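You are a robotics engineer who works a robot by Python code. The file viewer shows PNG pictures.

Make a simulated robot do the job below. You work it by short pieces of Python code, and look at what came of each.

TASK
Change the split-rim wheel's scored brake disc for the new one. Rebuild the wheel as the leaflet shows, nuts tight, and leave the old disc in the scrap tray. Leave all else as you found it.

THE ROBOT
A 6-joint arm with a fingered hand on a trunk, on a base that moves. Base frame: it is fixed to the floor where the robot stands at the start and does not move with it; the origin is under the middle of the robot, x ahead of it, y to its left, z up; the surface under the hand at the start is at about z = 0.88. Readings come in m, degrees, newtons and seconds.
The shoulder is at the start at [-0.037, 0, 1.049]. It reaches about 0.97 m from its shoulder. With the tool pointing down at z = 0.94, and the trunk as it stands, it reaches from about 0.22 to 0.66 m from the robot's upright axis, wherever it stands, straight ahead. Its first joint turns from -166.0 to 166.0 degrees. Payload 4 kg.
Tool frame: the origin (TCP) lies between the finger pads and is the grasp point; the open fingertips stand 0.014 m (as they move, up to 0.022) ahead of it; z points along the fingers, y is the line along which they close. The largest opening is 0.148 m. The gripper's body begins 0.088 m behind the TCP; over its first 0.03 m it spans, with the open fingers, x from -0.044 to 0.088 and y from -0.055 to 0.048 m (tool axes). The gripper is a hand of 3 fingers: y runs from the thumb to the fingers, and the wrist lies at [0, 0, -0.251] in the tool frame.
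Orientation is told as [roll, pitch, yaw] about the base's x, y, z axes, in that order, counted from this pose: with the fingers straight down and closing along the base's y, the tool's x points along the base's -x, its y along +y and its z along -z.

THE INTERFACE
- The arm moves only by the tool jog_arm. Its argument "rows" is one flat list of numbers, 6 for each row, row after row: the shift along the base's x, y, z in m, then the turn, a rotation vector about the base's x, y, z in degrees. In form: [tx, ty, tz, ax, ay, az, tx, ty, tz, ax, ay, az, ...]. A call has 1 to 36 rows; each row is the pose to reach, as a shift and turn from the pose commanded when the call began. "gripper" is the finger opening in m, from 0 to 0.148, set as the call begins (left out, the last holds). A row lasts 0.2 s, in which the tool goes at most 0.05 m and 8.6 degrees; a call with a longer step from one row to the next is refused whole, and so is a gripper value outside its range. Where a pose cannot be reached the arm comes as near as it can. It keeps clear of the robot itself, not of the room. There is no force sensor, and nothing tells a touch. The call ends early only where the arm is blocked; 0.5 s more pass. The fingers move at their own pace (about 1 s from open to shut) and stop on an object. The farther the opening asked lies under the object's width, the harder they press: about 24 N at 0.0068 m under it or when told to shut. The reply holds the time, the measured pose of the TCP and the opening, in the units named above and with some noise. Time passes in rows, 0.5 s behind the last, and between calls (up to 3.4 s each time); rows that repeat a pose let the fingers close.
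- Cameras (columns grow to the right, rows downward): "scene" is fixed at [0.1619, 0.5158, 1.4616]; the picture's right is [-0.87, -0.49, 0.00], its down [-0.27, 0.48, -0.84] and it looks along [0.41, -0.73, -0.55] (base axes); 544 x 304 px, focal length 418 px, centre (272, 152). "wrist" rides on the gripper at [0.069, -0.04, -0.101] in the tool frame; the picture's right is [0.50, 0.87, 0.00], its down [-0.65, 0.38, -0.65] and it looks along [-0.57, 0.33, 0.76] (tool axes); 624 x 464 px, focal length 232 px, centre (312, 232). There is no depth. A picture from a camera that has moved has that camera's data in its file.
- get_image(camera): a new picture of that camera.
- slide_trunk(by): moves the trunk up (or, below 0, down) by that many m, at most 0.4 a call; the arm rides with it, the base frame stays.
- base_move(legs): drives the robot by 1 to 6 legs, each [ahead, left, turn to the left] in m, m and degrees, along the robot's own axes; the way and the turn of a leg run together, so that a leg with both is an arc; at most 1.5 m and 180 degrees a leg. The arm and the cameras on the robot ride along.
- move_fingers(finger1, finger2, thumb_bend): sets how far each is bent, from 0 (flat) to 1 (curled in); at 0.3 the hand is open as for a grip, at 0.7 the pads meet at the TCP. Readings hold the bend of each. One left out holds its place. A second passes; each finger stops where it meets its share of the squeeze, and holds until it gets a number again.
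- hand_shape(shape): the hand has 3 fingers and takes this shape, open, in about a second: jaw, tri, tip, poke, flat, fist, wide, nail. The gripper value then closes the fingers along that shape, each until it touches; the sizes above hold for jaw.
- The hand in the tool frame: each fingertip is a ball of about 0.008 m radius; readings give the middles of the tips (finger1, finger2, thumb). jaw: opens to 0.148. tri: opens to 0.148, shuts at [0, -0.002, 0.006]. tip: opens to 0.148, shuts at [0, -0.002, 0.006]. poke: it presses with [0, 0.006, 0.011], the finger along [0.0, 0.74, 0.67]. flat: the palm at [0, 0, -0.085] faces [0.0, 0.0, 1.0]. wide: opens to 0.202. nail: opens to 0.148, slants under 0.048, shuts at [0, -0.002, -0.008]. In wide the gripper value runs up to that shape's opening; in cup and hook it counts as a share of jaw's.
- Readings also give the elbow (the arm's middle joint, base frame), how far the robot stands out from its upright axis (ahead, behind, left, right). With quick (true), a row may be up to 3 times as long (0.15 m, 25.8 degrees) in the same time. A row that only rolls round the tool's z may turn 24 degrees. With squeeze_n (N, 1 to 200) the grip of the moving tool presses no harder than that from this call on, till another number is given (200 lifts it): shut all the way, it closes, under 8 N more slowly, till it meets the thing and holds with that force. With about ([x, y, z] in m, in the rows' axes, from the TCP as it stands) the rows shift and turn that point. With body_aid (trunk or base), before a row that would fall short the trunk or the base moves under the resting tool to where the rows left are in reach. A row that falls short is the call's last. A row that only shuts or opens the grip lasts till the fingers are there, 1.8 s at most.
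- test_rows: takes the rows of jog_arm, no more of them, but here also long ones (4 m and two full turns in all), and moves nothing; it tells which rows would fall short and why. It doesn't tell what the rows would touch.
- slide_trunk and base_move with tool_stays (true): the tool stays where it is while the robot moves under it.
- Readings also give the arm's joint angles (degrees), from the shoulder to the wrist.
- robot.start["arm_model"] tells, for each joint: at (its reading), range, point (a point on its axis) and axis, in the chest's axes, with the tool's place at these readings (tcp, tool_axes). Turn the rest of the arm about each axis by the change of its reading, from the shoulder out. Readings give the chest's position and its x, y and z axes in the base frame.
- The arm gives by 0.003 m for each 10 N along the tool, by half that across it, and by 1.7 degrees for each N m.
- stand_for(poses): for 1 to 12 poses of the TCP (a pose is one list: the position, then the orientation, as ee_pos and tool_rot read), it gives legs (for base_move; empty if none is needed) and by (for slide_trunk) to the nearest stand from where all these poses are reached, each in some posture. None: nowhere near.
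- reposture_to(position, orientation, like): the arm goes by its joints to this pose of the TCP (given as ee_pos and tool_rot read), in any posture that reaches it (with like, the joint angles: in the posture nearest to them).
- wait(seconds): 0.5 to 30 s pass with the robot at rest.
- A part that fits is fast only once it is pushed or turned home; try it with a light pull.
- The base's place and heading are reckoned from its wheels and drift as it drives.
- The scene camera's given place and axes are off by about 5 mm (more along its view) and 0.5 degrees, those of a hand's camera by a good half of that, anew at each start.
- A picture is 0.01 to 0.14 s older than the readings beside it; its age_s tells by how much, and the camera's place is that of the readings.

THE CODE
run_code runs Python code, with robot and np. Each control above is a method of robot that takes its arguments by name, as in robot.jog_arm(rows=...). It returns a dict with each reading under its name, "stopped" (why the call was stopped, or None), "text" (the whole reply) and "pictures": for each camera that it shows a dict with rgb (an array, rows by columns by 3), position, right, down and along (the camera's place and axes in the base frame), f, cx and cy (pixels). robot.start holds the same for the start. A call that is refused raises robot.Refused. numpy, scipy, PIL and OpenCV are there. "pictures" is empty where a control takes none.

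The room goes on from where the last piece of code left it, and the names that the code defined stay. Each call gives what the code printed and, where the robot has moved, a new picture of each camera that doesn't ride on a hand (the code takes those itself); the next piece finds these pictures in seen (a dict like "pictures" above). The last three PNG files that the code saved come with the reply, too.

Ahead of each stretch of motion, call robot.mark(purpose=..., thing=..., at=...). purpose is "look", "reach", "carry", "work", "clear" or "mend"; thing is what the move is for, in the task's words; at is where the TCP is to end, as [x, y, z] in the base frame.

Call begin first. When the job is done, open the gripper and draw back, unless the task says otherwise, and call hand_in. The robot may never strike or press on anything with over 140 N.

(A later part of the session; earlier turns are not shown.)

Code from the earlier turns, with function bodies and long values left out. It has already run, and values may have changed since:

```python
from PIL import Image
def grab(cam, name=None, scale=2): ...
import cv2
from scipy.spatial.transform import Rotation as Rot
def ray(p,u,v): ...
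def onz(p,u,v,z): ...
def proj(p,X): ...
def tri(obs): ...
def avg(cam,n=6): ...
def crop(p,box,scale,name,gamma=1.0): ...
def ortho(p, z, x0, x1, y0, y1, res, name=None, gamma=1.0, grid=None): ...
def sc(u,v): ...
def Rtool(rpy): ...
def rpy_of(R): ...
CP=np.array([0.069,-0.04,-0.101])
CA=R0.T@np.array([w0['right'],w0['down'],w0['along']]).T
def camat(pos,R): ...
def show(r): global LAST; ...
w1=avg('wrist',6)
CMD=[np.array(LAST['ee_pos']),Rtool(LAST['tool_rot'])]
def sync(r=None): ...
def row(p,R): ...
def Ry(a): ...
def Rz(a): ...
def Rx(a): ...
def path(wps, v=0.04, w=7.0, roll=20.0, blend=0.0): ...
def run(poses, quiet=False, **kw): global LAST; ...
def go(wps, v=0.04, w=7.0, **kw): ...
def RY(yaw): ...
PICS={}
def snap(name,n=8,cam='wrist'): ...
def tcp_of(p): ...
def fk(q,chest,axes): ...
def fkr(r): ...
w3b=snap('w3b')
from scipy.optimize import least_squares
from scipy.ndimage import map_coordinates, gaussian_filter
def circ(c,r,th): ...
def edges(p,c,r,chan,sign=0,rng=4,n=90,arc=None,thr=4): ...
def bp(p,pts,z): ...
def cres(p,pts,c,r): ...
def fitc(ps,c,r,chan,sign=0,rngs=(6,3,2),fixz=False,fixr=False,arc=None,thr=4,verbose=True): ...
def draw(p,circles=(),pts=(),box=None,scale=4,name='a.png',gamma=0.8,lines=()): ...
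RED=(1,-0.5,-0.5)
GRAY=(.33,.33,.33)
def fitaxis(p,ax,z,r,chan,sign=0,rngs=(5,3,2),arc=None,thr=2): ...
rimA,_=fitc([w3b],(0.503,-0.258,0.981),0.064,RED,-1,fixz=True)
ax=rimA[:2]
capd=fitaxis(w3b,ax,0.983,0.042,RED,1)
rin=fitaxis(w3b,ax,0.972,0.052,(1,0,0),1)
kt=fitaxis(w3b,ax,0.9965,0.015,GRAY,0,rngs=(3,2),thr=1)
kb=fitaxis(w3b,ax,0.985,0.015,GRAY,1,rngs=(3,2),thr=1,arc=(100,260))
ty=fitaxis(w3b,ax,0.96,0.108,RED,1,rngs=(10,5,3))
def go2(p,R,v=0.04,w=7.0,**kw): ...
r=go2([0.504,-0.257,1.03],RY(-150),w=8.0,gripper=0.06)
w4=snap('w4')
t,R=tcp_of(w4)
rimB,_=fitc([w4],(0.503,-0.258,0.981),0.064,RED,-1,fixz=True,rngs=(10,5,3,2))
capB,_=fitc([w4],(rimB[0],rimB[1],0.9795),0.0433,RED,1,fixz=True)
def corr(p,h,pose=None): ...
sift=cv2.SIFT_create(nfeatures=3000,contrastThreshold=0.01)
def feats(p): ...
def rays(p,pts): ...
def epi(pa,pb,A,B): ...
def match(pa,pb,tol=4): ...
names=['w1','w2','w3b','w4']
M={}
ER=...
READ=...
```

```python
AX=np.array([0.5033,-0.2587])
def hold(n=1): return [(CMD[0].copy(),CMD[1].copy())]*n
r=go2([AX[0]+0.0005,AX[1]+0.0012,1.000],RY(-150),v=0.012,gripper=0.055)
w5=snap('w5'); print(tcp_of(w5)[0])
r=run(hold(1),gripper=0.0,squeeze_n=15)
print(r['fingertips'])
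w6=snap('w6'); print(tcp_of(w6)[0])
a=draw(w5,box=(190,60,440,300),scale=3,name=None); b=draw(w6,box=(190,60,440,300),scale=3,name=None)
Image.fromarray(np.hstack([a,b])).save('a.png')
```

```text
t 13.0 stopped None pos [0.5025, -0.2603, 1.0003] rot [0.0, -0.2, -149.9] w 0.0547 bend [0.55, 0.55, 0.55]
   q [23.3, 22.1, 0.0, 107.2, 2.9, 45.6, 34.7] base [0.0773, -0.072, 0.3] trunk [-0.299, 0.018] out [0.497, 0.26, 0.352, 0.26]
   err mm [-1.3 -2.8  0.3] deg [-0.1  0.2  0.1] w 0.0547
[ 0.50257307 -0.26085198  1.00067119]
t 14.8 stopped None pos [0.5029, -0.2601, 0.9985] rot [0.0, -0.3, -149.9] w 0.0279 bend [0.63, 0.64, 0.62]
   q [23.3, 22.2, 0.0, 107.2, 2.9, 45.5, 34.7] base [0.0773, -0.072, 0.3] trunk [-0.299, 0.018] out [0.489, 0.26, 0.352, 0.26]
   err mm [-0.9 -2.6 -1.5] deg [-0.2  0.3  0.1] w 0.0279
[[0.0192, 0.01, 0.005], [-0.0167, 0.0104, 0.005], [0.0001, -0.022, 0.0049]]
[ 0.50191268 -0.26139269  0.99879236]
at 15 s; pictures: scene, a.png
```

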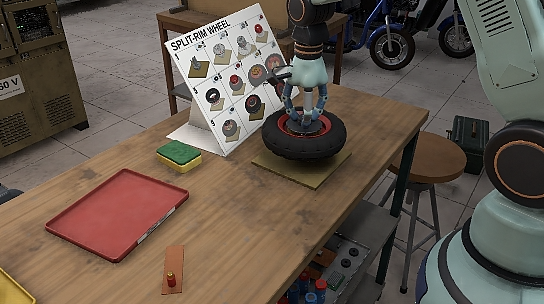

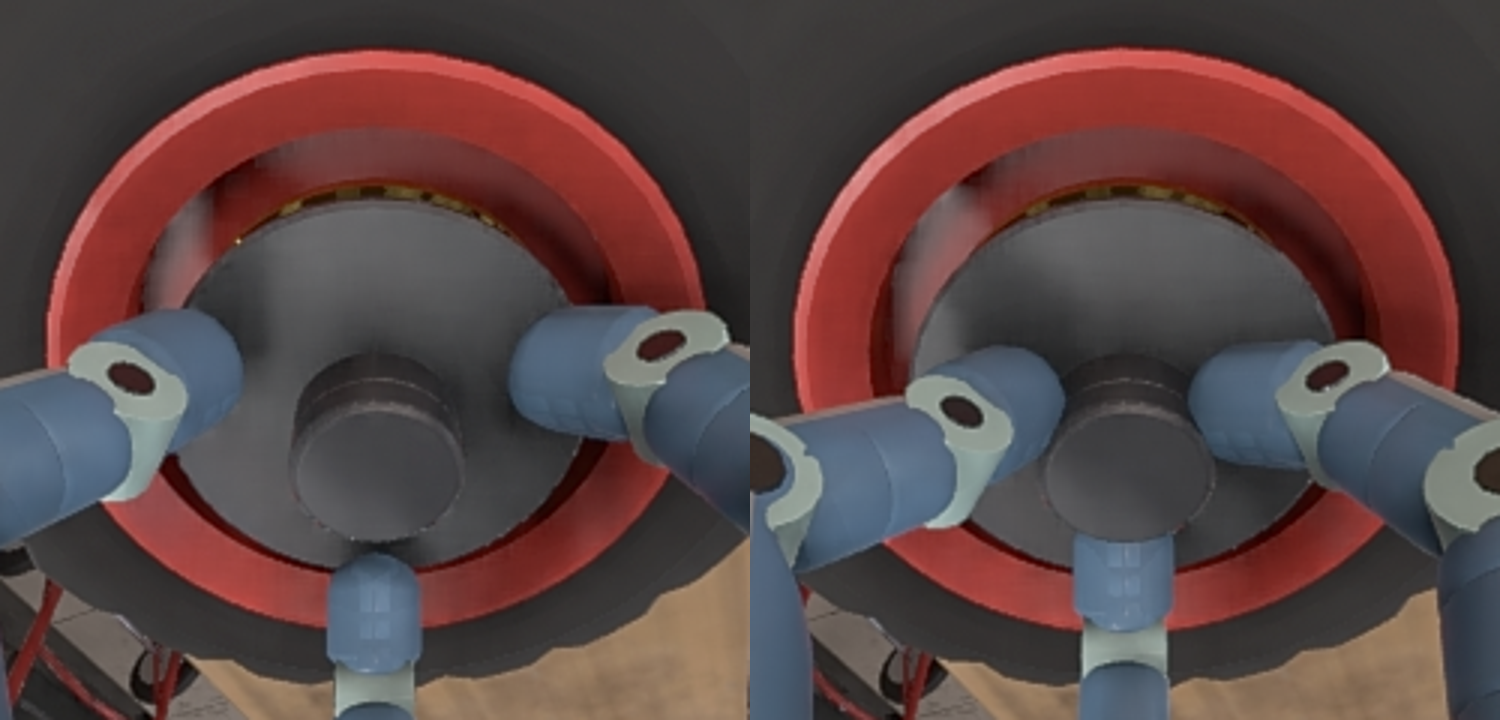

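```python
robot.mark(purpose='work',thing='hub cap',at=[0.5033,-0.2587,1.008])
r=go2(CMD[0]+[0,0,0.008],CMD[1],v=0.004)
print(r['fingertips'])
w7=snap('w7'); print(tcp_of(w7)[0])
def cmp(ps,box=(190,60,440,300),scale=3,name='a.png',gamma=0.8):
    Image.fromarray(np.hstack([draw(p,box=box,scale=scale,name=None,gamma=gamma) for p in ps])).save(name)
cmp([w6,w7])
```

```text
t 15.5 stopped None pos [0.5041, -0.2584, 1.0072] rot [0.1, -0.2, -149.9] w 0.0274 bend [0.63, 0.64, 0.62]
   q [23.3, 21.5, 0.0, 106.7, 2.8, 46.6, 34.8] base [0.0773, -0.0719, 0.3] trunk [-0.299, 0.018] out [0.49, 0.26, 0.352, 0.26]
   err mm [ 0.3 -0.9 -0.8] deg [-0.2  0.1  0.1] w 0.0274
[[0.0176, 0.0109, 0.0057], [-0.0182, 0.0085, 0.0061], [-0.0003, -0.0219, 0.0066]]
[ 0.50412573 -0.26118523  1.00864256]
at 16 s; pictures: scene, a.png
```

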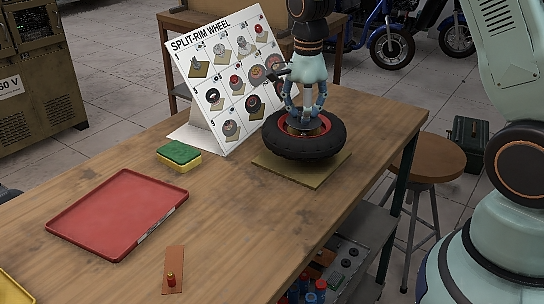

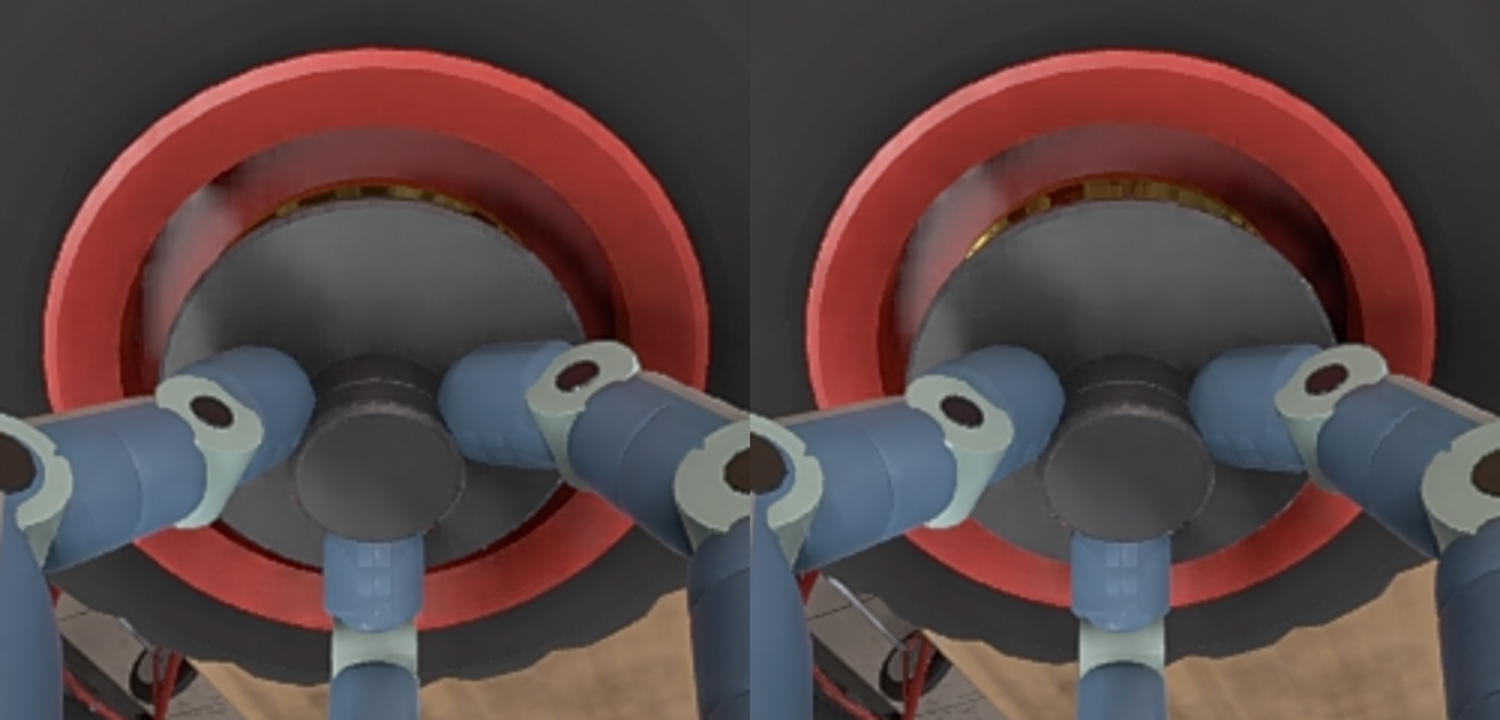

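```python
def tri2(pa,pb,A,B):
    da,db=rays(pa,A),rays(pb,B); out=[]
    for a,b in zip(da,db):
        Mx=np.stack([a,-b],1); t=np.linalg.lstsq(Mx,pb['position']-pa['position'],rcond=None)[0]
        out.append((pa['position']+t[0]*a+pb['position']+t[1]*b)/2)
    return np.array(out)
robot.mark(purpose='carry',thing='hub cap',at=[0.385,-0.45,0.90])
r=go([(CMD[0]+[0,0,0.012],CMD[1],0.006),([0.504,-0.258,1.05],CMD[1],0.015),([0.42,-0.40,1.04],CMD[1],0.035),([0.385,-0.45,0.97],CMD[1],0.03)])
w8=snap('w8'); s8=snap('s8',cam='scene')
draw(w8,scale=2)
draw(s8,box=(250,70,440,190),scale=8,name='b.png')
```

```text
t 18.8 stopped None pos [0.385, -0.4502, 0.9671] rot [-0.1, -0.2, -149.9] w 0.0276 bend [0.63, 0.64, 0.62]
   q [49.9, 29.0, 0.0, 104.7, 6.3, 42.9, 5.5] base [0.0773, -0.072, 0.3] trunk [-0.299, 0.018] out [0.371, 0.26, 0.352, 0.436]
   err mm [ 0.  -0.2 -2.9] deg [-0.   0.2  0.1] w 0.0276
at 19 s; pictures: scene, a.png, b.png
```

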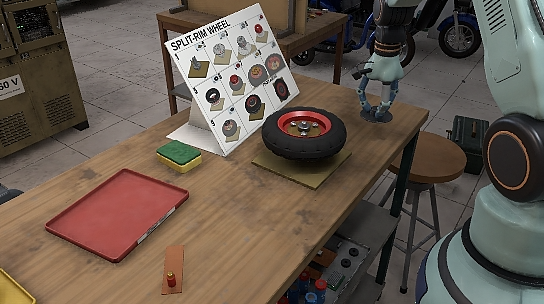

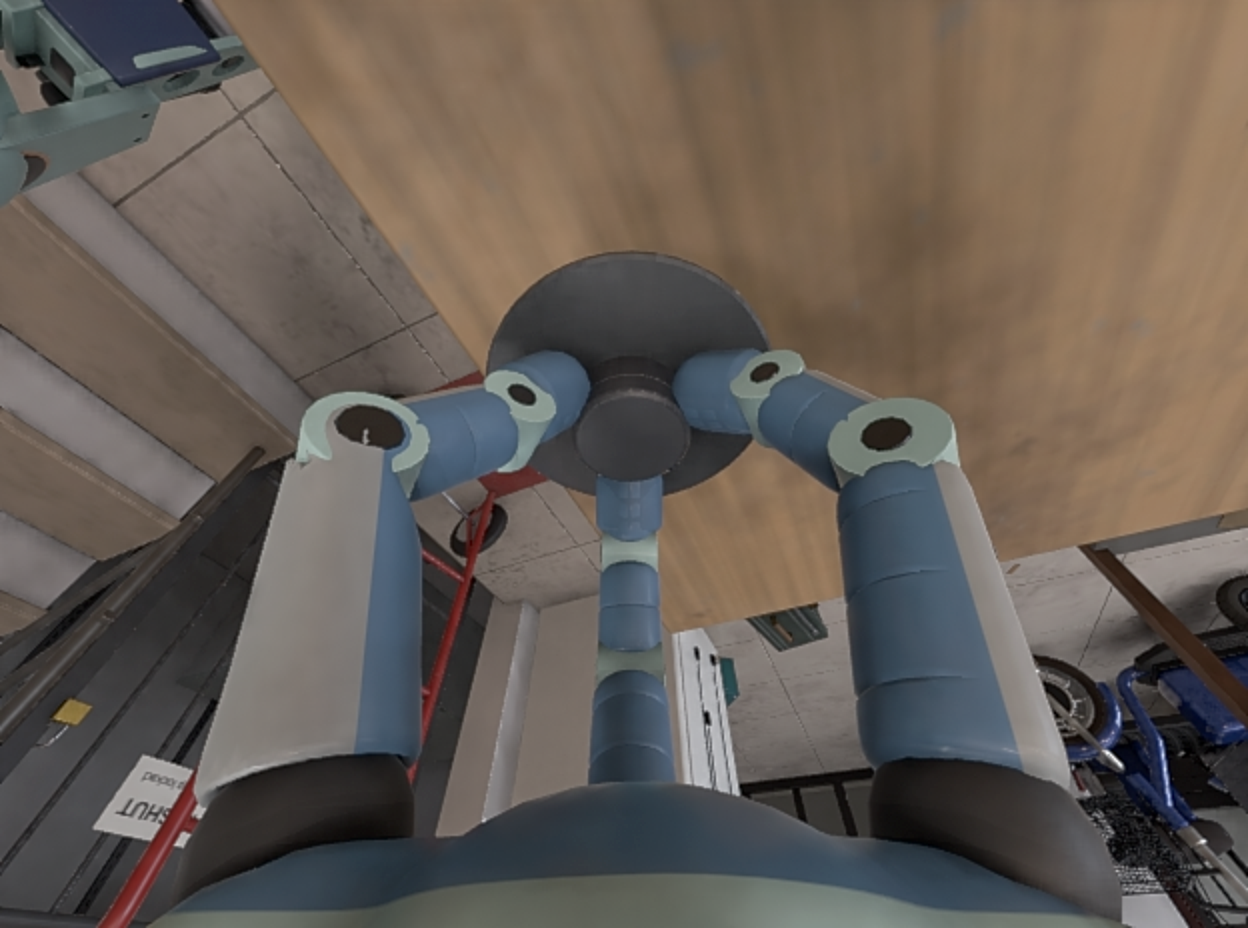

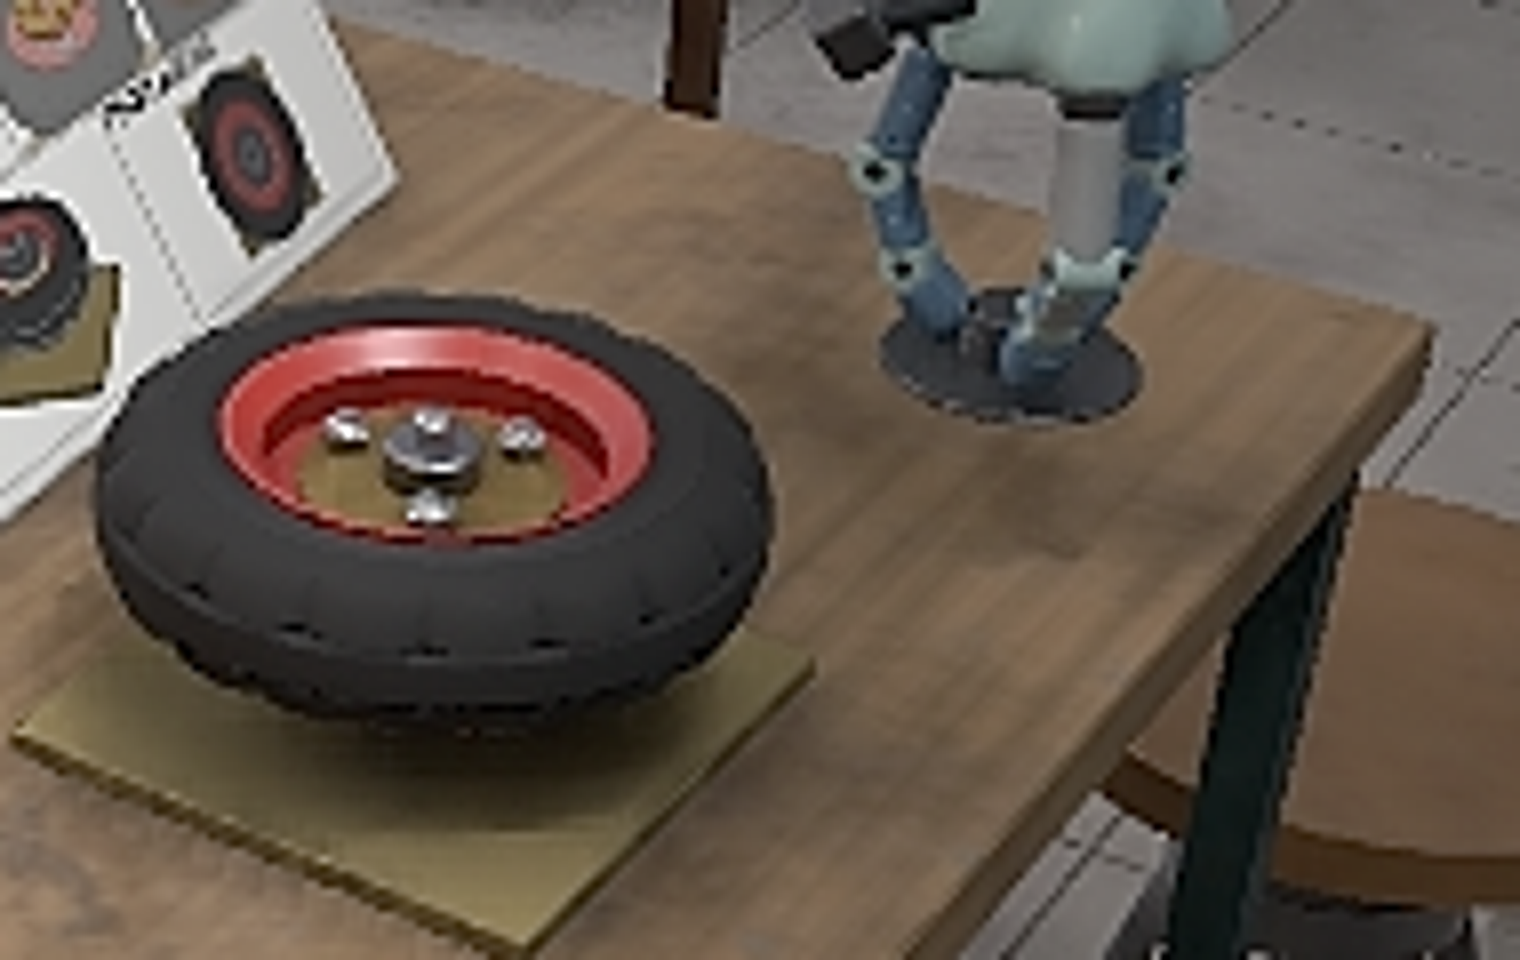

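```python
def hp(im):
    g=im.astype(float).mean(2); return gaussian_filter(g,1.5)-gaussian_filter(g,10)
def zscan(pa,pb,reg,zs):
    out=[]
    for z in zs:
        a=hp(ortho(pa,z,*reg,0.001)); b=hp(ortho(pb,z,*reg,0.001)); m=12
        res=cv2.matchTemplate(a.astype(np.float32),b[m:-m,m:-m].astype(np.float32),cv2.TM_CCOEFF_NORMED)
        i=np.unravel_index(np.argmax(res),res.shape); out.append((round(z,3),round(float(res[m,m]),2),round(float(res.max()),2),int(i[0]-m),int(i[1]-m)))
    return out
Image.fromarray(np.hstack([ortho(p,0.88,0.27,0.7,-0.72,-0.3,0.001,grid=0.1) for p in (w8,w1,w3b,w4)])).save('a.png')
for z in zscan(w8,w1,(0.34,0.47,-0.47,-0.37),np.arange(0.865,0.9,0.005)): print(z)
for (a,b) in M:
    if len(M[a,b][0]):
        X=tri2(PICS[a],PICS[b],*M[a,b]); k=(np.abs(X[:,2]-0.88)<0.03)&(X[:,0]<0.67); print(a,b,np.round(X[k],3).tolist())
capH,_=fitc([w8],(0.385,-0.45,tcp_of(w8)[0][2]-0.0185),0.0433,RED,1,fixr=True,thr=2); print(tcp_of(w8)[1].T@(capH[:3]-tcp_of(w8)[0]))
```

```text
(np.float64(0.865), 0.33, 0.43, -3, 2)
(np.float64(0.87), 0.25, 0.41, -4, 2)
(np.float64(0.875), 0.17, 0.4, -4, 1)
(np.float64(0.88), 0.1, 0.36, -5, 1)
(np.float64(0.885), 0.04, 0.32, -6, 1)
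(np.float64(0.89), -0.01, 0.28, -6, 1)
(np.float64(0.895), -0.05, 0.24, -6, 1)
(np.float64(0.9), -0.07, 0.2, -7, 0)
w1 w2 []
w1 w3b []
w1 w4 [[0.172, -0.115, 0.866]]
w2 w3b []
w3b w4 []
circle [ 0.3872 -0.4513  0.946   0.0433] n [63] med res px 0.12
[0.00187497 0.00067361 0.01993056]
at 19 s; pictures: a.png
```

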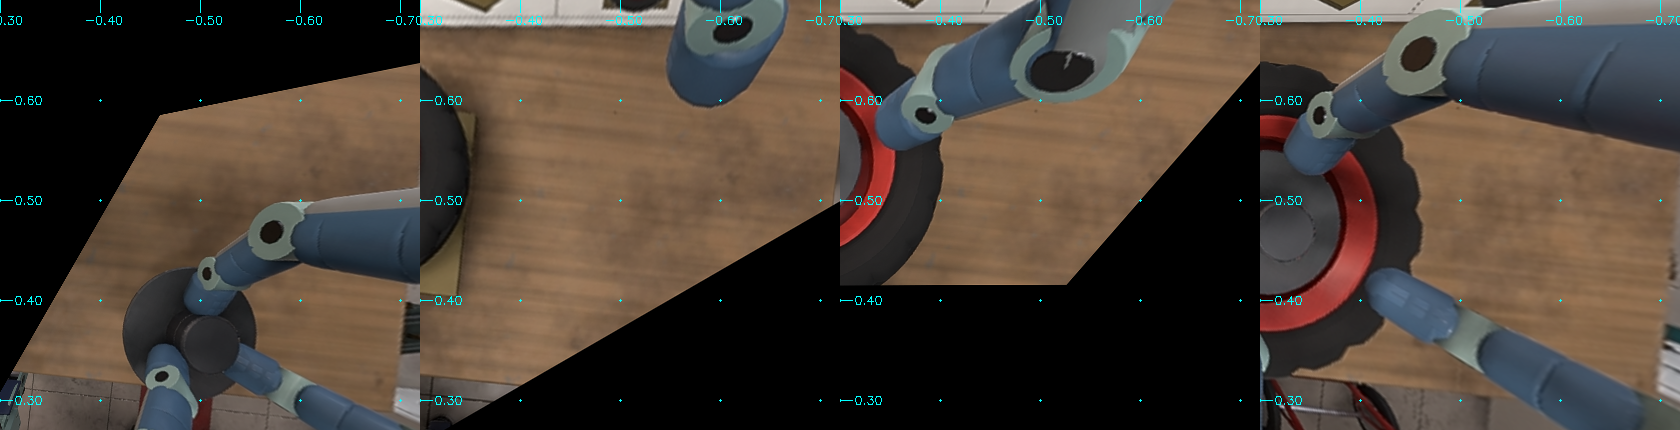

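```python
robot.mark(purpose='carry',thing='hub cap',at=[0.375,-0.595,0.903])
r=go([([0.375,-0.595,0.94],CMD[1],0.035),([0.375,-0.595,0.914],CMD[1],0.012)])
w9=snap('w9'); print(tcp_of(w9)[0])
draw(w9,scale=2)
Image.fromarray(np.hstack([ortho(p,0.88,0.27,0.7,-0.75,-0.35,0.0007,grid=0.1) for p in (w8,w9)])).save('b.png')
```

```text
t 20.6 stopped None pos [0.3727, -0.5961, 0.914] rot [-0.1, -0.2, -149.9] w 0.0262 bend [0.63, 0.63, 0.62]
   q [59.3, 48.6, 0.0, 77.9, 6.1, 50.8, -3.1] base [0.0773, -0.072, 0.3] trunk [-0.299, 0.018] out [0.36, 0.26, 0.352, 0.579]
   err mm [-2.3 -1.1  0. ] deg [-0.   0.2  0.1] w 0.0262
[ 0.37426845 -0.59729298  0.91334244]
at 21 s; pictures: scene, a.png, b.png
```

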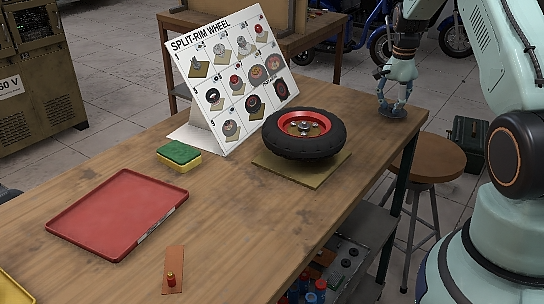

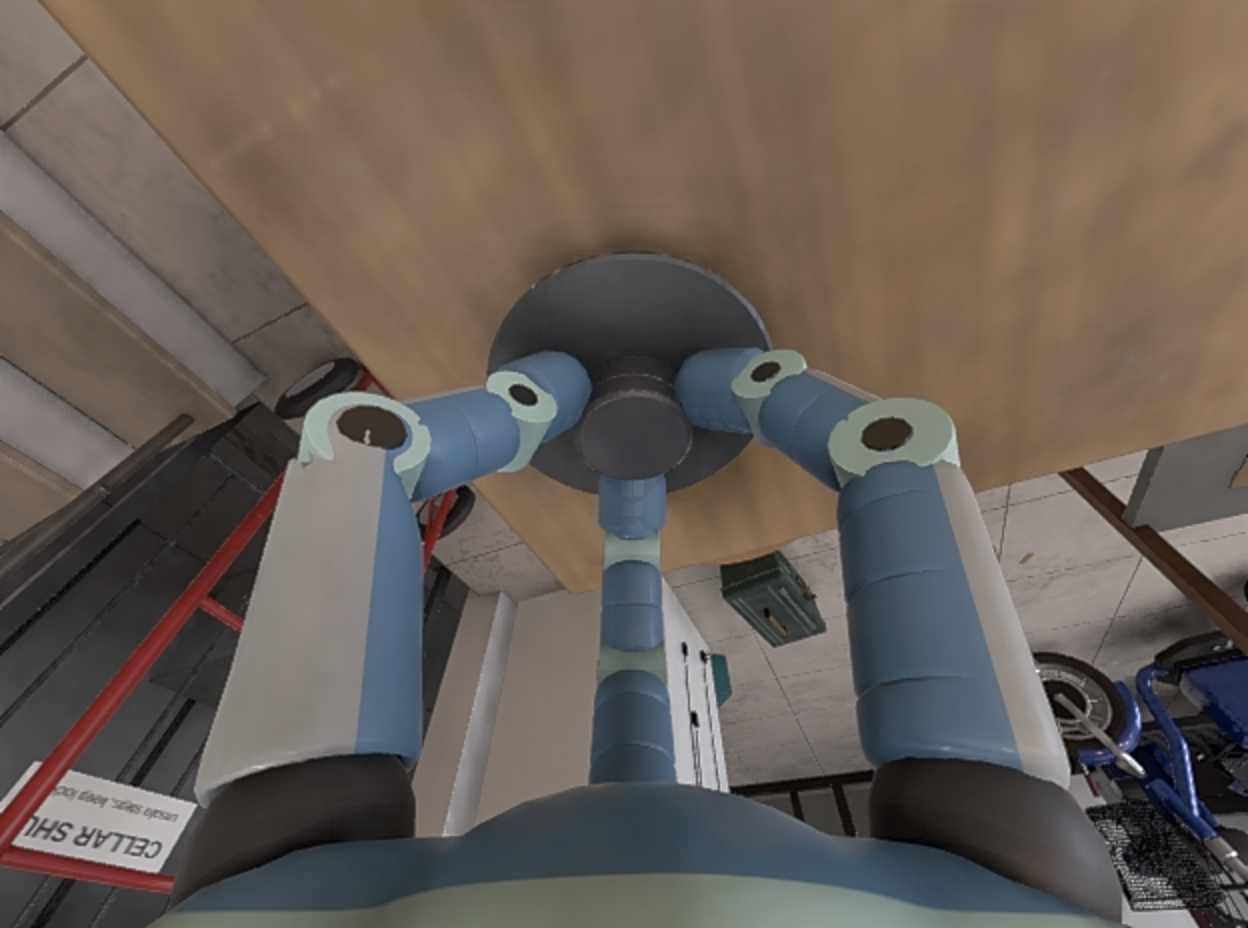

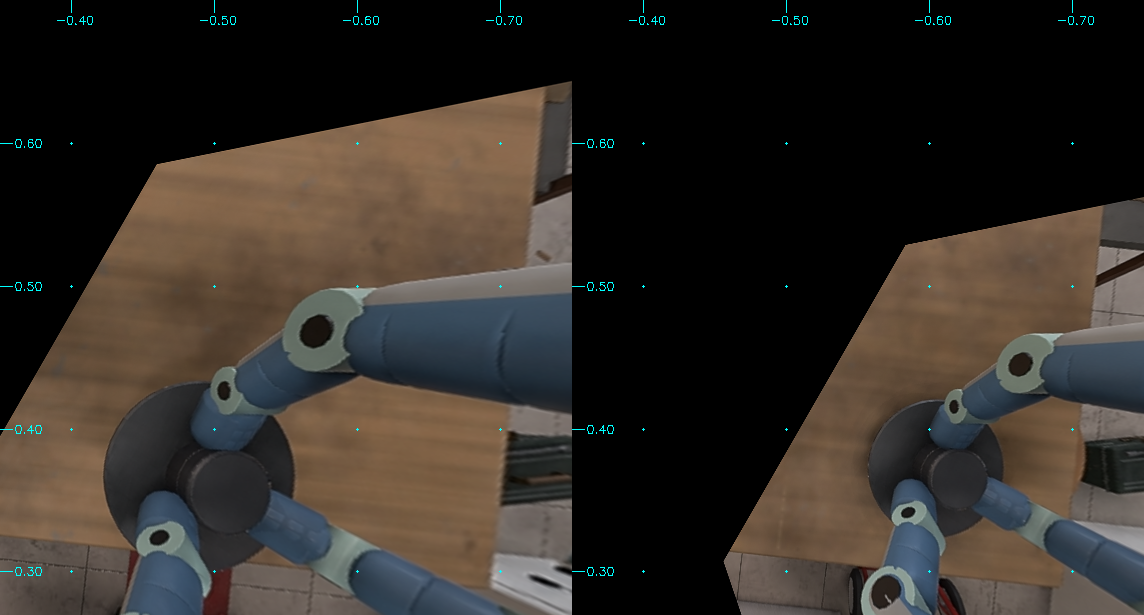

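```python
def pose_prior(p):
    t,R=tcp_of(p); r=p.get('read')
    if r is None: return t,R
    t2,R2=np.array(r['ee_pos']),Rtool(r['tool_rot'])
    return (t+t2)/2, Rot.from_matrix([R,R2]).mean().as_matrix()
PICS['w1']['read']=dict(ee_pos=READ['w1'][0],tool_rot=READ['w1'][1]); PICS['w2']['read']=dict(ee_pos=READ['w2'][0],tool_rot=READ['w2'][1])
def woodmask(im):
    f=im.astype(float)+1; return (f[...,0]/f[...,1]>1.15)&(f[...,0]/f[...,1]<1.5)&(f[...,1]/f[...,2]>1.18)&(f[...,1]/f[...,2]<1.75)&(f[...,0]>50)
def tmatch(pa,pb,z=0.88,reg=(0.3,0.67,-0.7,0.3),ps=22,sr=9,step=25):
    A=ortho(pa,z,*reg,0.001); B=ortho(pb,z,*reg,0.001); ma,mb=woodmask(A),woodmask(B)
    def h(im,m):
        g=np.log(im.astype(float)+5); g=np.stack([g.mean(2),1.5*(g[...,0]-g[...,2])],-1); m=m.astype(float)[...,None]
        bl=lambda s:gaussian_filter(g*m,(s,s,0))/(gaussian_filter(m,(s,s,0))+1e-6)
        return ((bl(1.3)-bl(6))*m).astype(np.float32)
    a,b=h(A,ma),h(B,mb); UA=[];UB=[]
    for i in range(ps+sr,a.shape[0]-ps-sr,step):
        for j in range(ps+sr,a.shape[1]-ps-sr,step):
            if ma[i-ps-2:i+ps+3,j-ps-2:j+ps+3].mean()<0.995 or mb[i-ps-4:i+ps+5,j-ps-4:j+ps+5].mean()<0.995: continue
            res=cv2.matchTemplate(b[i-ps-sr:i+ps+sr+1,j-ps-sr:j+ps+sr+1],a[i-ps:i+ps+1,j-ps:j+ps+1],cv2.TM_CCOEFF_NORMED)
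            u,v=np.unravel_index(np.argmax(res),res.shape)
            if res[u,v]<0.6 or min(u,v)<2 or max(u,v)>2*sr-2: continue
            cu=res[u-1,v]+res[u+1,v]-2*res[u,v]; cv_=res[u,v-1]+res[u,v+1]-2*res[u,v]
            if -cv_<0.012: continue
            du=u-sr+0.5*(res[u-1,v]-res[u+1,v])/cu; dv=v-sr+0.5*(res[u,v-1]-res[u,v+1])/cv_
            UA.append(proj(pa,[reg[1]-i*0.001,reg[3]-j*0.001,z])); UB.append(proj(pb,[reg[1]-(i+du)*0.001,reg[3]-(j+dv)*0.001,z]))
    return np.array(UA),np.array(UB)
names=['w1','w2','w3b','w4','w5','w7','w8','w9']
M={};TM={}
for i,a in enumerate(names):
    for b in names[i+1:]:
        A,B=match(PICS[a],PICS[b],tol=3)
        if len(A)>=8: M[a,b]=(A[:120],B[:120])
        A2,B2=tmatch(PICS[a],PICS[b])
        if len(A2): TM[a,b]=(A2,B2)
        print(a,b,len(A),len(A2),end=' | ')
ER={k:fitc([PICS[k]],(0.504,-0.258,0.981),0.064,RED,-1,fixz=True,rngs=(10,5,3,2),verbose=False)[1][0] for k in ('w1','w3b','w4','w5','w7')}
def BA(names,M,TM,ER,x0=None):
    def unpack(y):
        h=y[:6]*[1e-3,1e-3,1e-3,1,1,1]; Q={}
        for i,k in enumerate(names):
            t,R=PR[k]; d=y[11+6*i:17+6*i]
            Q[k]=corr(PICS[k],h,(t+d[:3]*1e-3,Rot.from_rotvec(d[3:],degrees=True).as_matrix()@R))
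        return h,Q
    PR={k:pose_prior(PICS[k]) for k in names}
    rob=lambda r,s:np.sign(r)*np.sqrt(2*np.log1p((r/s)**2/2))
    def f(y):
        h,Q=unpack(y); c=y[6:10]*1e-3; zt=y[10]*1e-3
        res=[rob(cres(Q[k],e,c[:3],c[3]),0.3)*0.6 for k,e in ER.items()]
        res+=[rob(epi(Q[a],Q[b],*M[a,b]),0.4) for (a,b) in M]
        for (a,b),(A,B) in TM.items():
            d=(bp(Q[a],A,zt)[0]-bp(Q[b],B,zt)[0]); res+=[rob(d[:,0],0.0004)*0.7,rob(d[:,1],0.0008)*0.7]
        res+=[y[:3]/3,y[3:6]/0.3,(y[11:].reshape(-1,6)/[0.7,0.7,0.7,0.1,0.1,0.1]).ravel()]
        return np.concatenate(res)
    s=least_squares(f,np.r_[np.zeros(6),504,-258,981,64,880,np.zeros(6*len(names))] if x0 is None else x0)
    sd=np.sqrt(np.diag(np.linalg.inv(s.jac.T@s.jac)))
    np.set_printoptions(suppress=True,linewidth=160)
    print('\nh',np.round(s.x[:6],2),np.round(sd[:6],2),'\nrim',np.round(s.x[6:10],1),np.round(sd[6:10],1),'table',round(s.x[10],1),round(sd[10],1),'cost',s.cost,len(s.fun))
    for i,k in enumerate(names): print(k,np.round(s.x[11+6*i:17+6*i],2))
    return s.x,unpack(s.x)
xba,(H,Q)=BA(names,M,TM,ER)
```

```text
w1 w2 51 0 | w1 w3b 39 47 | w1 w4 5 26 | w1 w5 1 15 | w1 w7 2 14 | w1 w8 2 25 | w1 w9 0 2 | w2 w3b 46 0 | w2 w4 0 0 | w2 w5 0 0 | w2 w7 1 0 | w2 w8 1 0 | w2 w9 1 0 | w3b w4 6 11 | w3b w5 2 4 | w3b w7 4 5 | w3b w8 4 19 | w3b w9 8 0 | w4 w5 138 31 | w4 w7 203 31 | w4 w8 26 11 | w4 w9 19 3 | w5 w7 93 27 | w5 w8 26 5 | w5 w9 13 3 | w7 w8 33 6 | w7 w9 31 3 | w8 w9 47 0 | 
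h [-2.39 -0.71  2.06  0.02 -0.04 -0.14] [0.39 0.33 1.75 0.04 0.06 0.1 ] 
rim [ 503.1 -259.   983.4   62.4] [0.3 0.3 1.8 0.1] table 880.2 1.9 cost 384.53418153821036 1684
w1 [-0.12 -0.16 -0.38 -0.03  0.    0.08]
w2 [ 0.23 -0.27 -0.03  0.02 -0.1   0.02]
w3b [ 0.05  0.4   0.44  0.08  0.   -0.04]
w4 [ 0.16 -0.36 -0.22  0.03 -0.02  0.03]
w5 [ 0.09  0.47 -0.28  0.    0.05 -0.06]
w7 [-0.15 -0.01 -0.23  0.01  0.02  0.  ]
w8 [-0.03 -0.2  -0.03  0.01 -0.03  0.02]
w9 [-0.23  0.13  0.73  0.06  0.03 -0.03]
at 21 s; pictures: none, as the robot has not moved
```

```python
def C(p): return corr(p,H,pose_prior(p))
r=go([([0.375,-0.595,0.8995],CMD[1],0.005)])
w10=snap('w10'); print(pose_prior(w10)[0])
def held(p,zt,r0,chan,sign,fixr=True,**kw):
    q=C(p); t,R=pose_prior(p)
    x,_=fitc([q],t+R@[0,0,zt],r0,chan,sign,fixr=fixr,verbose=False,**kw); v=R.T@(x[:3]-t); print('in tool mm',np.round(v*1000,2),'world',np.round(x,4)); return v,x
for p in (w8,w9,w10): held(p,0.019,0.0422,RED,1,thr=2)
cmp([w9,w10])
```

```text
t 21.7 stopped None pos [0.3733, -0.5951, 0.9007] rot [0.1, -0.3, -149.9] w 0.0267 bend [0.63, 0.63, 0.62]
   q [59.1, 49.8, 0.0, 78.0, 6.2, 49.3, -3.1] base [0.0773, -0.072, 0.3] trunk [-0.299, 0.018] out [0.36, 0.26, 0.352, 0.579]
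   err mm [-1.7 -0.1  1.2] deg [-0.2  0.2  0.1] w 0.0267
[ 0.37414842 -0.59658059  0.90030329]
in tool mm [ 1.19 -0.97 18.89] world [ 0.3856 -0.4495  0.9476  0.0422]
in tool mm [ 1.28 -0.56 19.92] world [ 0.3742 -0.5956  0.8937  0.0422]
in tool mm [ 1.86 -0.71 17.69] world [ 0.3754 -0.5951  0.8826  0.0422]
at 22 s; pictures: scene, a.png
```

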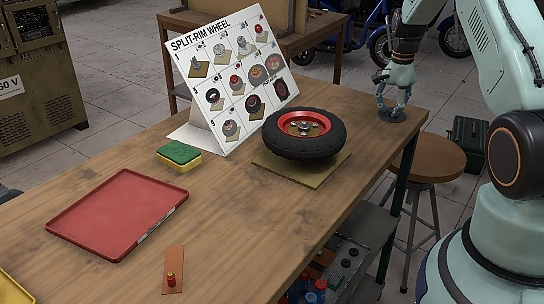

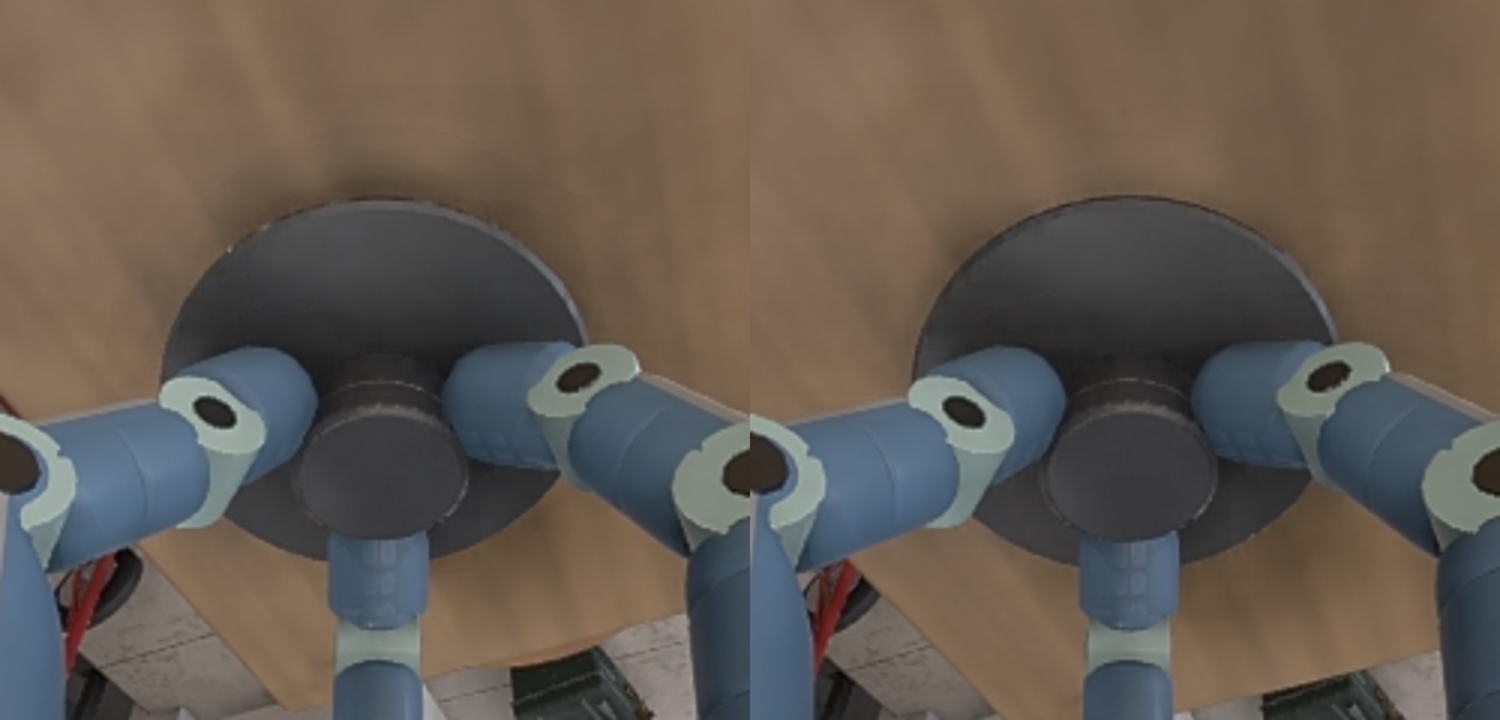

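```python
CAP=np.array([0.3754,-0.5951]); CAPZ=0.9005
AX=np.array([0.5031,-0.2590])
robot.mark(purpose='clear',thing='hub cap',at=[0.375,-0.595,0.96])
r=run(hold(2)+path([([0.375,-0.595,0.94],CMD[1],0.015)]),gripper=0.055,quiet=True)
robot.mark(purpose='reach',thing='wheel nuts',at=[0.503,-0.259,1.02])
r=go([([0.41,-0.48,1.03],RY(-150),0.04),([0.48,-0.31,1.04],RY(-150),0.04),([AX[0],AX[1],1.02],RY(-150),0.02)])
w11=snap('w11',16); s11=snap('s11',16,cam='scene')
draw(w11,box=(200,50,430,260),scale=6,gamma=0.7)
draw(s11,box=(255,95,355,165),scale=14,name='b.png',gamma=0.7)
```

```text
err mm [-0.4 -0.3  0.4] deg [-0.2  0.1  0.1] w 0.0566
t 26.7 stopped None pos [0.503, -0.2599, 1.0195] rot [0.1, -0.3, -149.9] w 0.0568 bend [0.55, 0.55, 0.55]
   q [23.4, 20.4, 0.0, 106.2, 2.7, 48.2, 34.9] base [0.0773, -0.0719, 0.3] trunk [-0.299, 0.018] out [0.498, 0.26, 0.352, 0.26]
   err mm [-0.1 -0.9 -0.5] deg [-0.2  0.2  0.1] w 0.0568
at 27 s; pictures: scene, a.png, b.png
```

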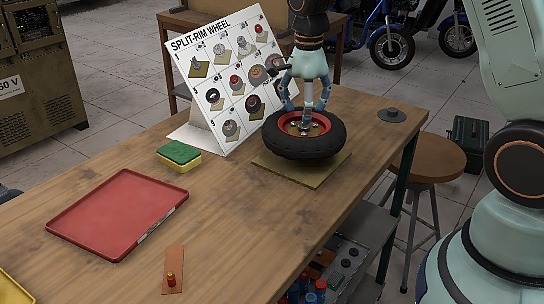

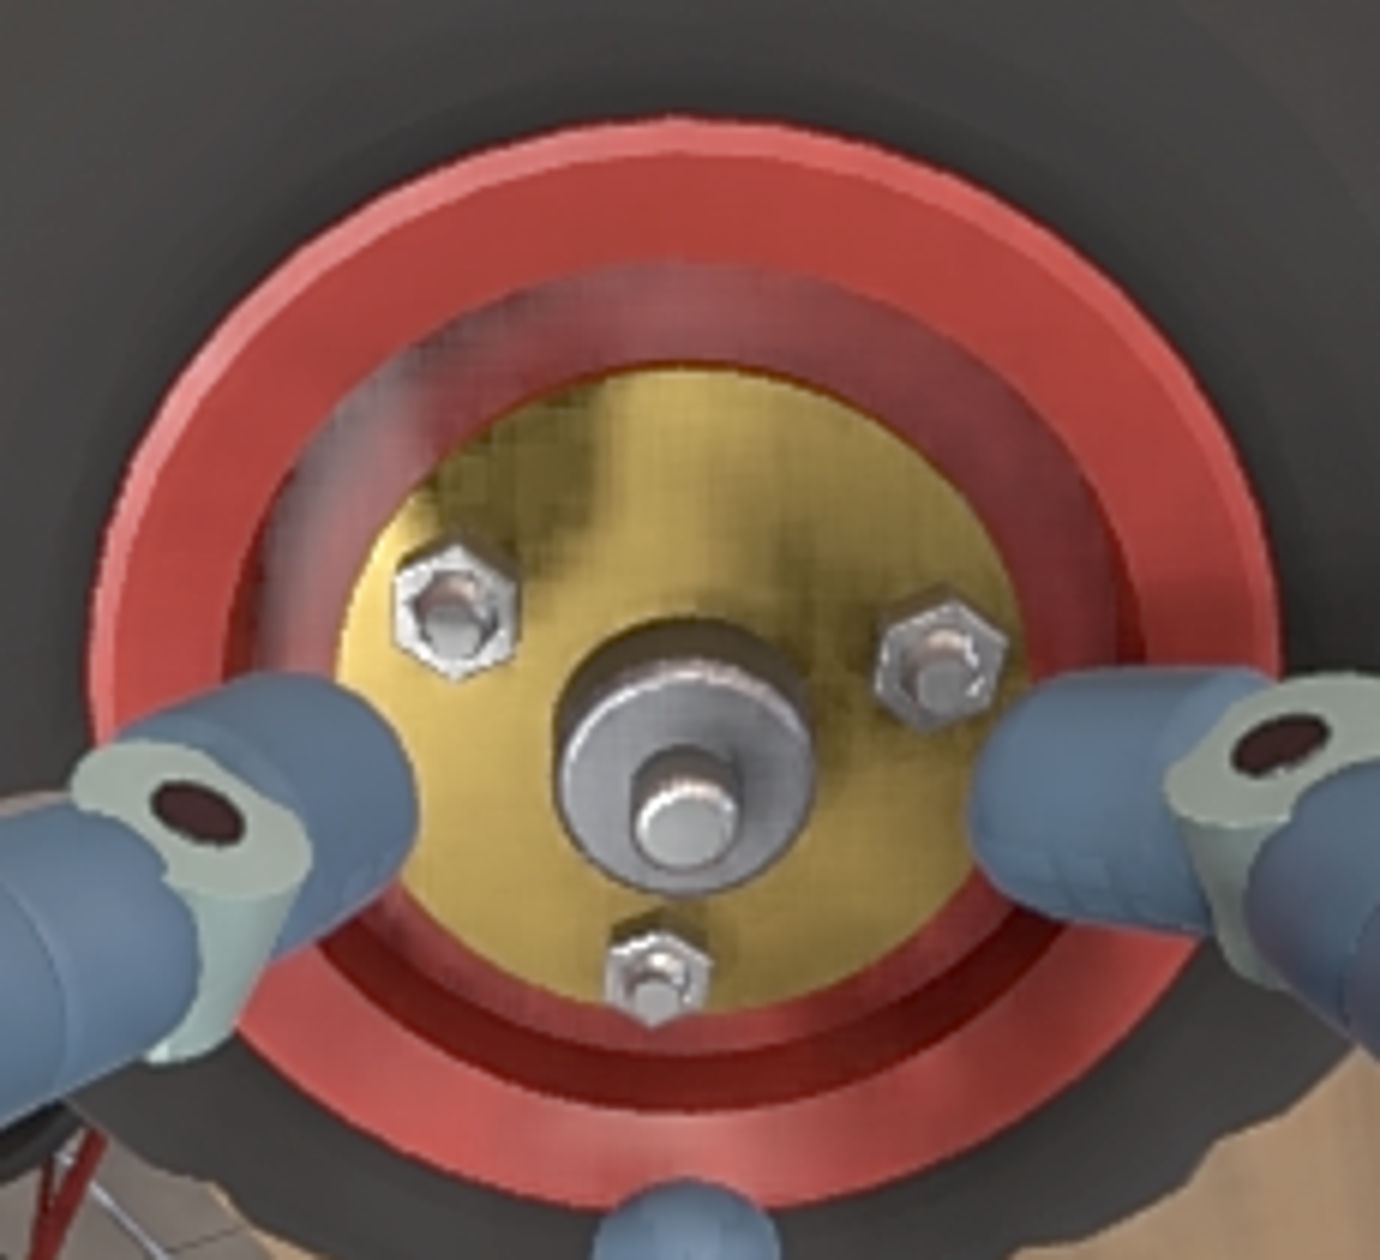

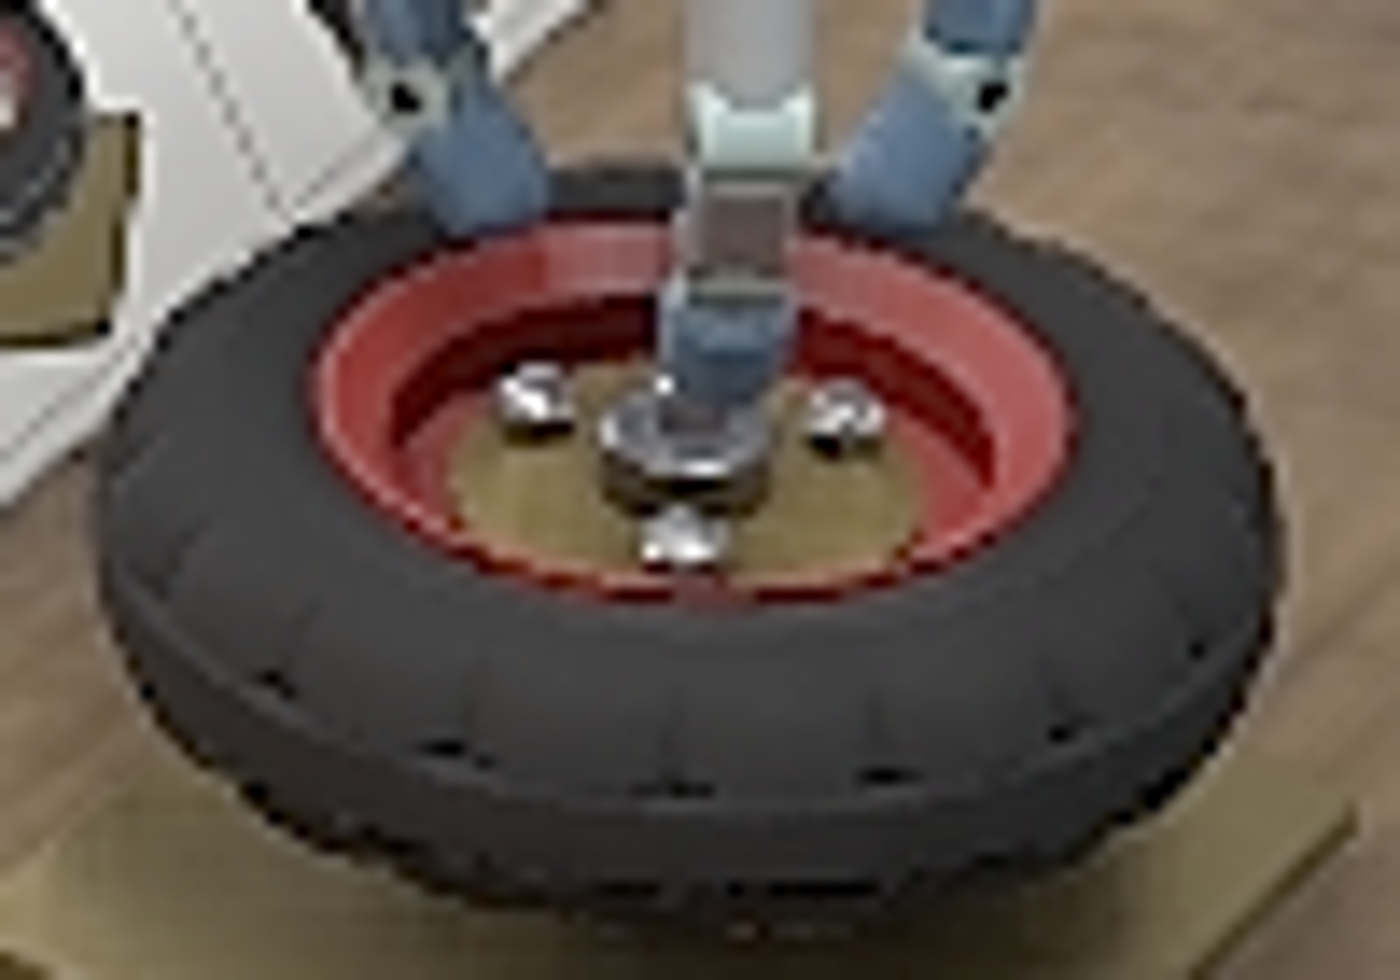

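```python
RIM=np.array([AX[0],AX[1],0.9834,0.0624])
def reg(p,c=None,chan=RED,sign=-1,**kw):
    """camera shifted so that the known circle fits; returns camera and true tcp"""
    c=RIM if c is None else c
    q=C(p); x,E=fitc([q],c[:3],c[3],chan,sign,fixr=True,verbose=False,**kw); d=c[:3]-x[:3]
    q['position']=q['position']+d; t,R=pose_prior(p); q['tcp']=t+d; q['R']=R
    print('reg shift mm',np.round(d*1000,2),'tcp',np.round(q['tcp'],4),'n',len(E[0]),'res',np.round(np.median(np.abs(cres(q,E[0],c[:3],c[3]))),2))
    return q
q=reg(w11)
GB=(0,1,-1)
c_pl=fitaxis(q,AX,0.966,0.040,(0,1,-0.5),-1,rngs=(8,4,2))
c_in=fitaxis(q,AX,0.975,0.051,(1,-0.5,0),1,rngs=(4,3,2))
c_lip=fitaxis(q,AX,0.9834,0.060,(0,1,0),1,rngs=(1.5,1.5),thr=1)
c_sb=fitaxis(q,AX,0.966,0.0148,(1,0,-1),1,rngs=(5,3,2),arc=(-20,140))
c_st=fitaxis(q,AX,0.979,0.014,(1,0,-1),1,rngs=(5,3,2),arc=(150,330))
c_pg=fitaxis(q,AX,0.991,0.005,GRAY,-1,rngs=(3,2,2))
draw(q,[RIM,c_pl,c_in,c_lip,c_sb,c_st,c_pg],box=(200,50,430,260),scale=6,gamma=0.7)
for z in (0.970,0.973,0.976):
    P=np.array([onz(q,200+u/6,50+v/6,z) for u,v in [(456,611),(941,665),(658,976)]])
    print(z,np.round(P[:,:2].mean(0),4),np.round(np.hypot(*(P[:,:2]-AX).T),4),np.round(np.degrees(np.arctan2(*(P[:,:2]-AX).T[::-1])),1))
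for z in (0.975,0.978,0.981):
    P=np.array([onz(q,200+u/6,50+v/6,z) for u,v in [(452,630),(940,685),(657,1000)]])
    print('stud',z,np.round(P[:,:2].mean(0),4),np.round(np.hypot(*(P[:,:2]-AX).T),4),np.round(np.degrees(np.arctan2(*(P[:,:2]-AX).T[::-1])),1))
ortho(q,0.973,AX[0]-0.05,AX[0]+0.05,AX[1]-0.05,AX[1]+0.05,0.0001,'b.png',gamma=0.7,grid=0.01)
```

```text
reg shift mm [ 0.47  0.03 -0.75] tcp [ 0.5031 -0.2608  1.0188] n 72 res 0.08
z,r [0.9672 0.0402] 75 0.13
z,r [0.9753 0.0511] 75 0.1
z,r [0.9833 0.0601] 71 0.15
z,r [0.9669 0.0154] 90 0.22
z,r [0.9769 0.0148] 90 0.11
z,r [0.9911 0.0048] 81 0.93
0.97 [ 0.5028 -0.26  ] [0.03   0.0306 0.0317] [ 115.3   -8.4 -125.4]
0.973 [ 0.5036 -0.2587] [0.0303 0.0306 0.0295] [ 112.9   -5.6 -125.8]
0.976 [ 0.5043 -0.2573] [0.0307 0.0306 0.0273] [ 110.5   -2.9 -126.1]
stud 0.975 [ 0.5026 -0.26  ] [0.0299 0.0298 0.0318] [ 115.1   -7.9 -125.5]
stud 0.978 [ 0.5034 -0.2585] [0.0302 0.0298 0.0295] [ 112.6   -5.  -125.9]
stud 0.981 [ 0.5042 -0.2571] [0.0306 0.0299 0.0272] [ 110.1   -2.1 -126.3]
at 27 s; pictures: a.png, b.png
```

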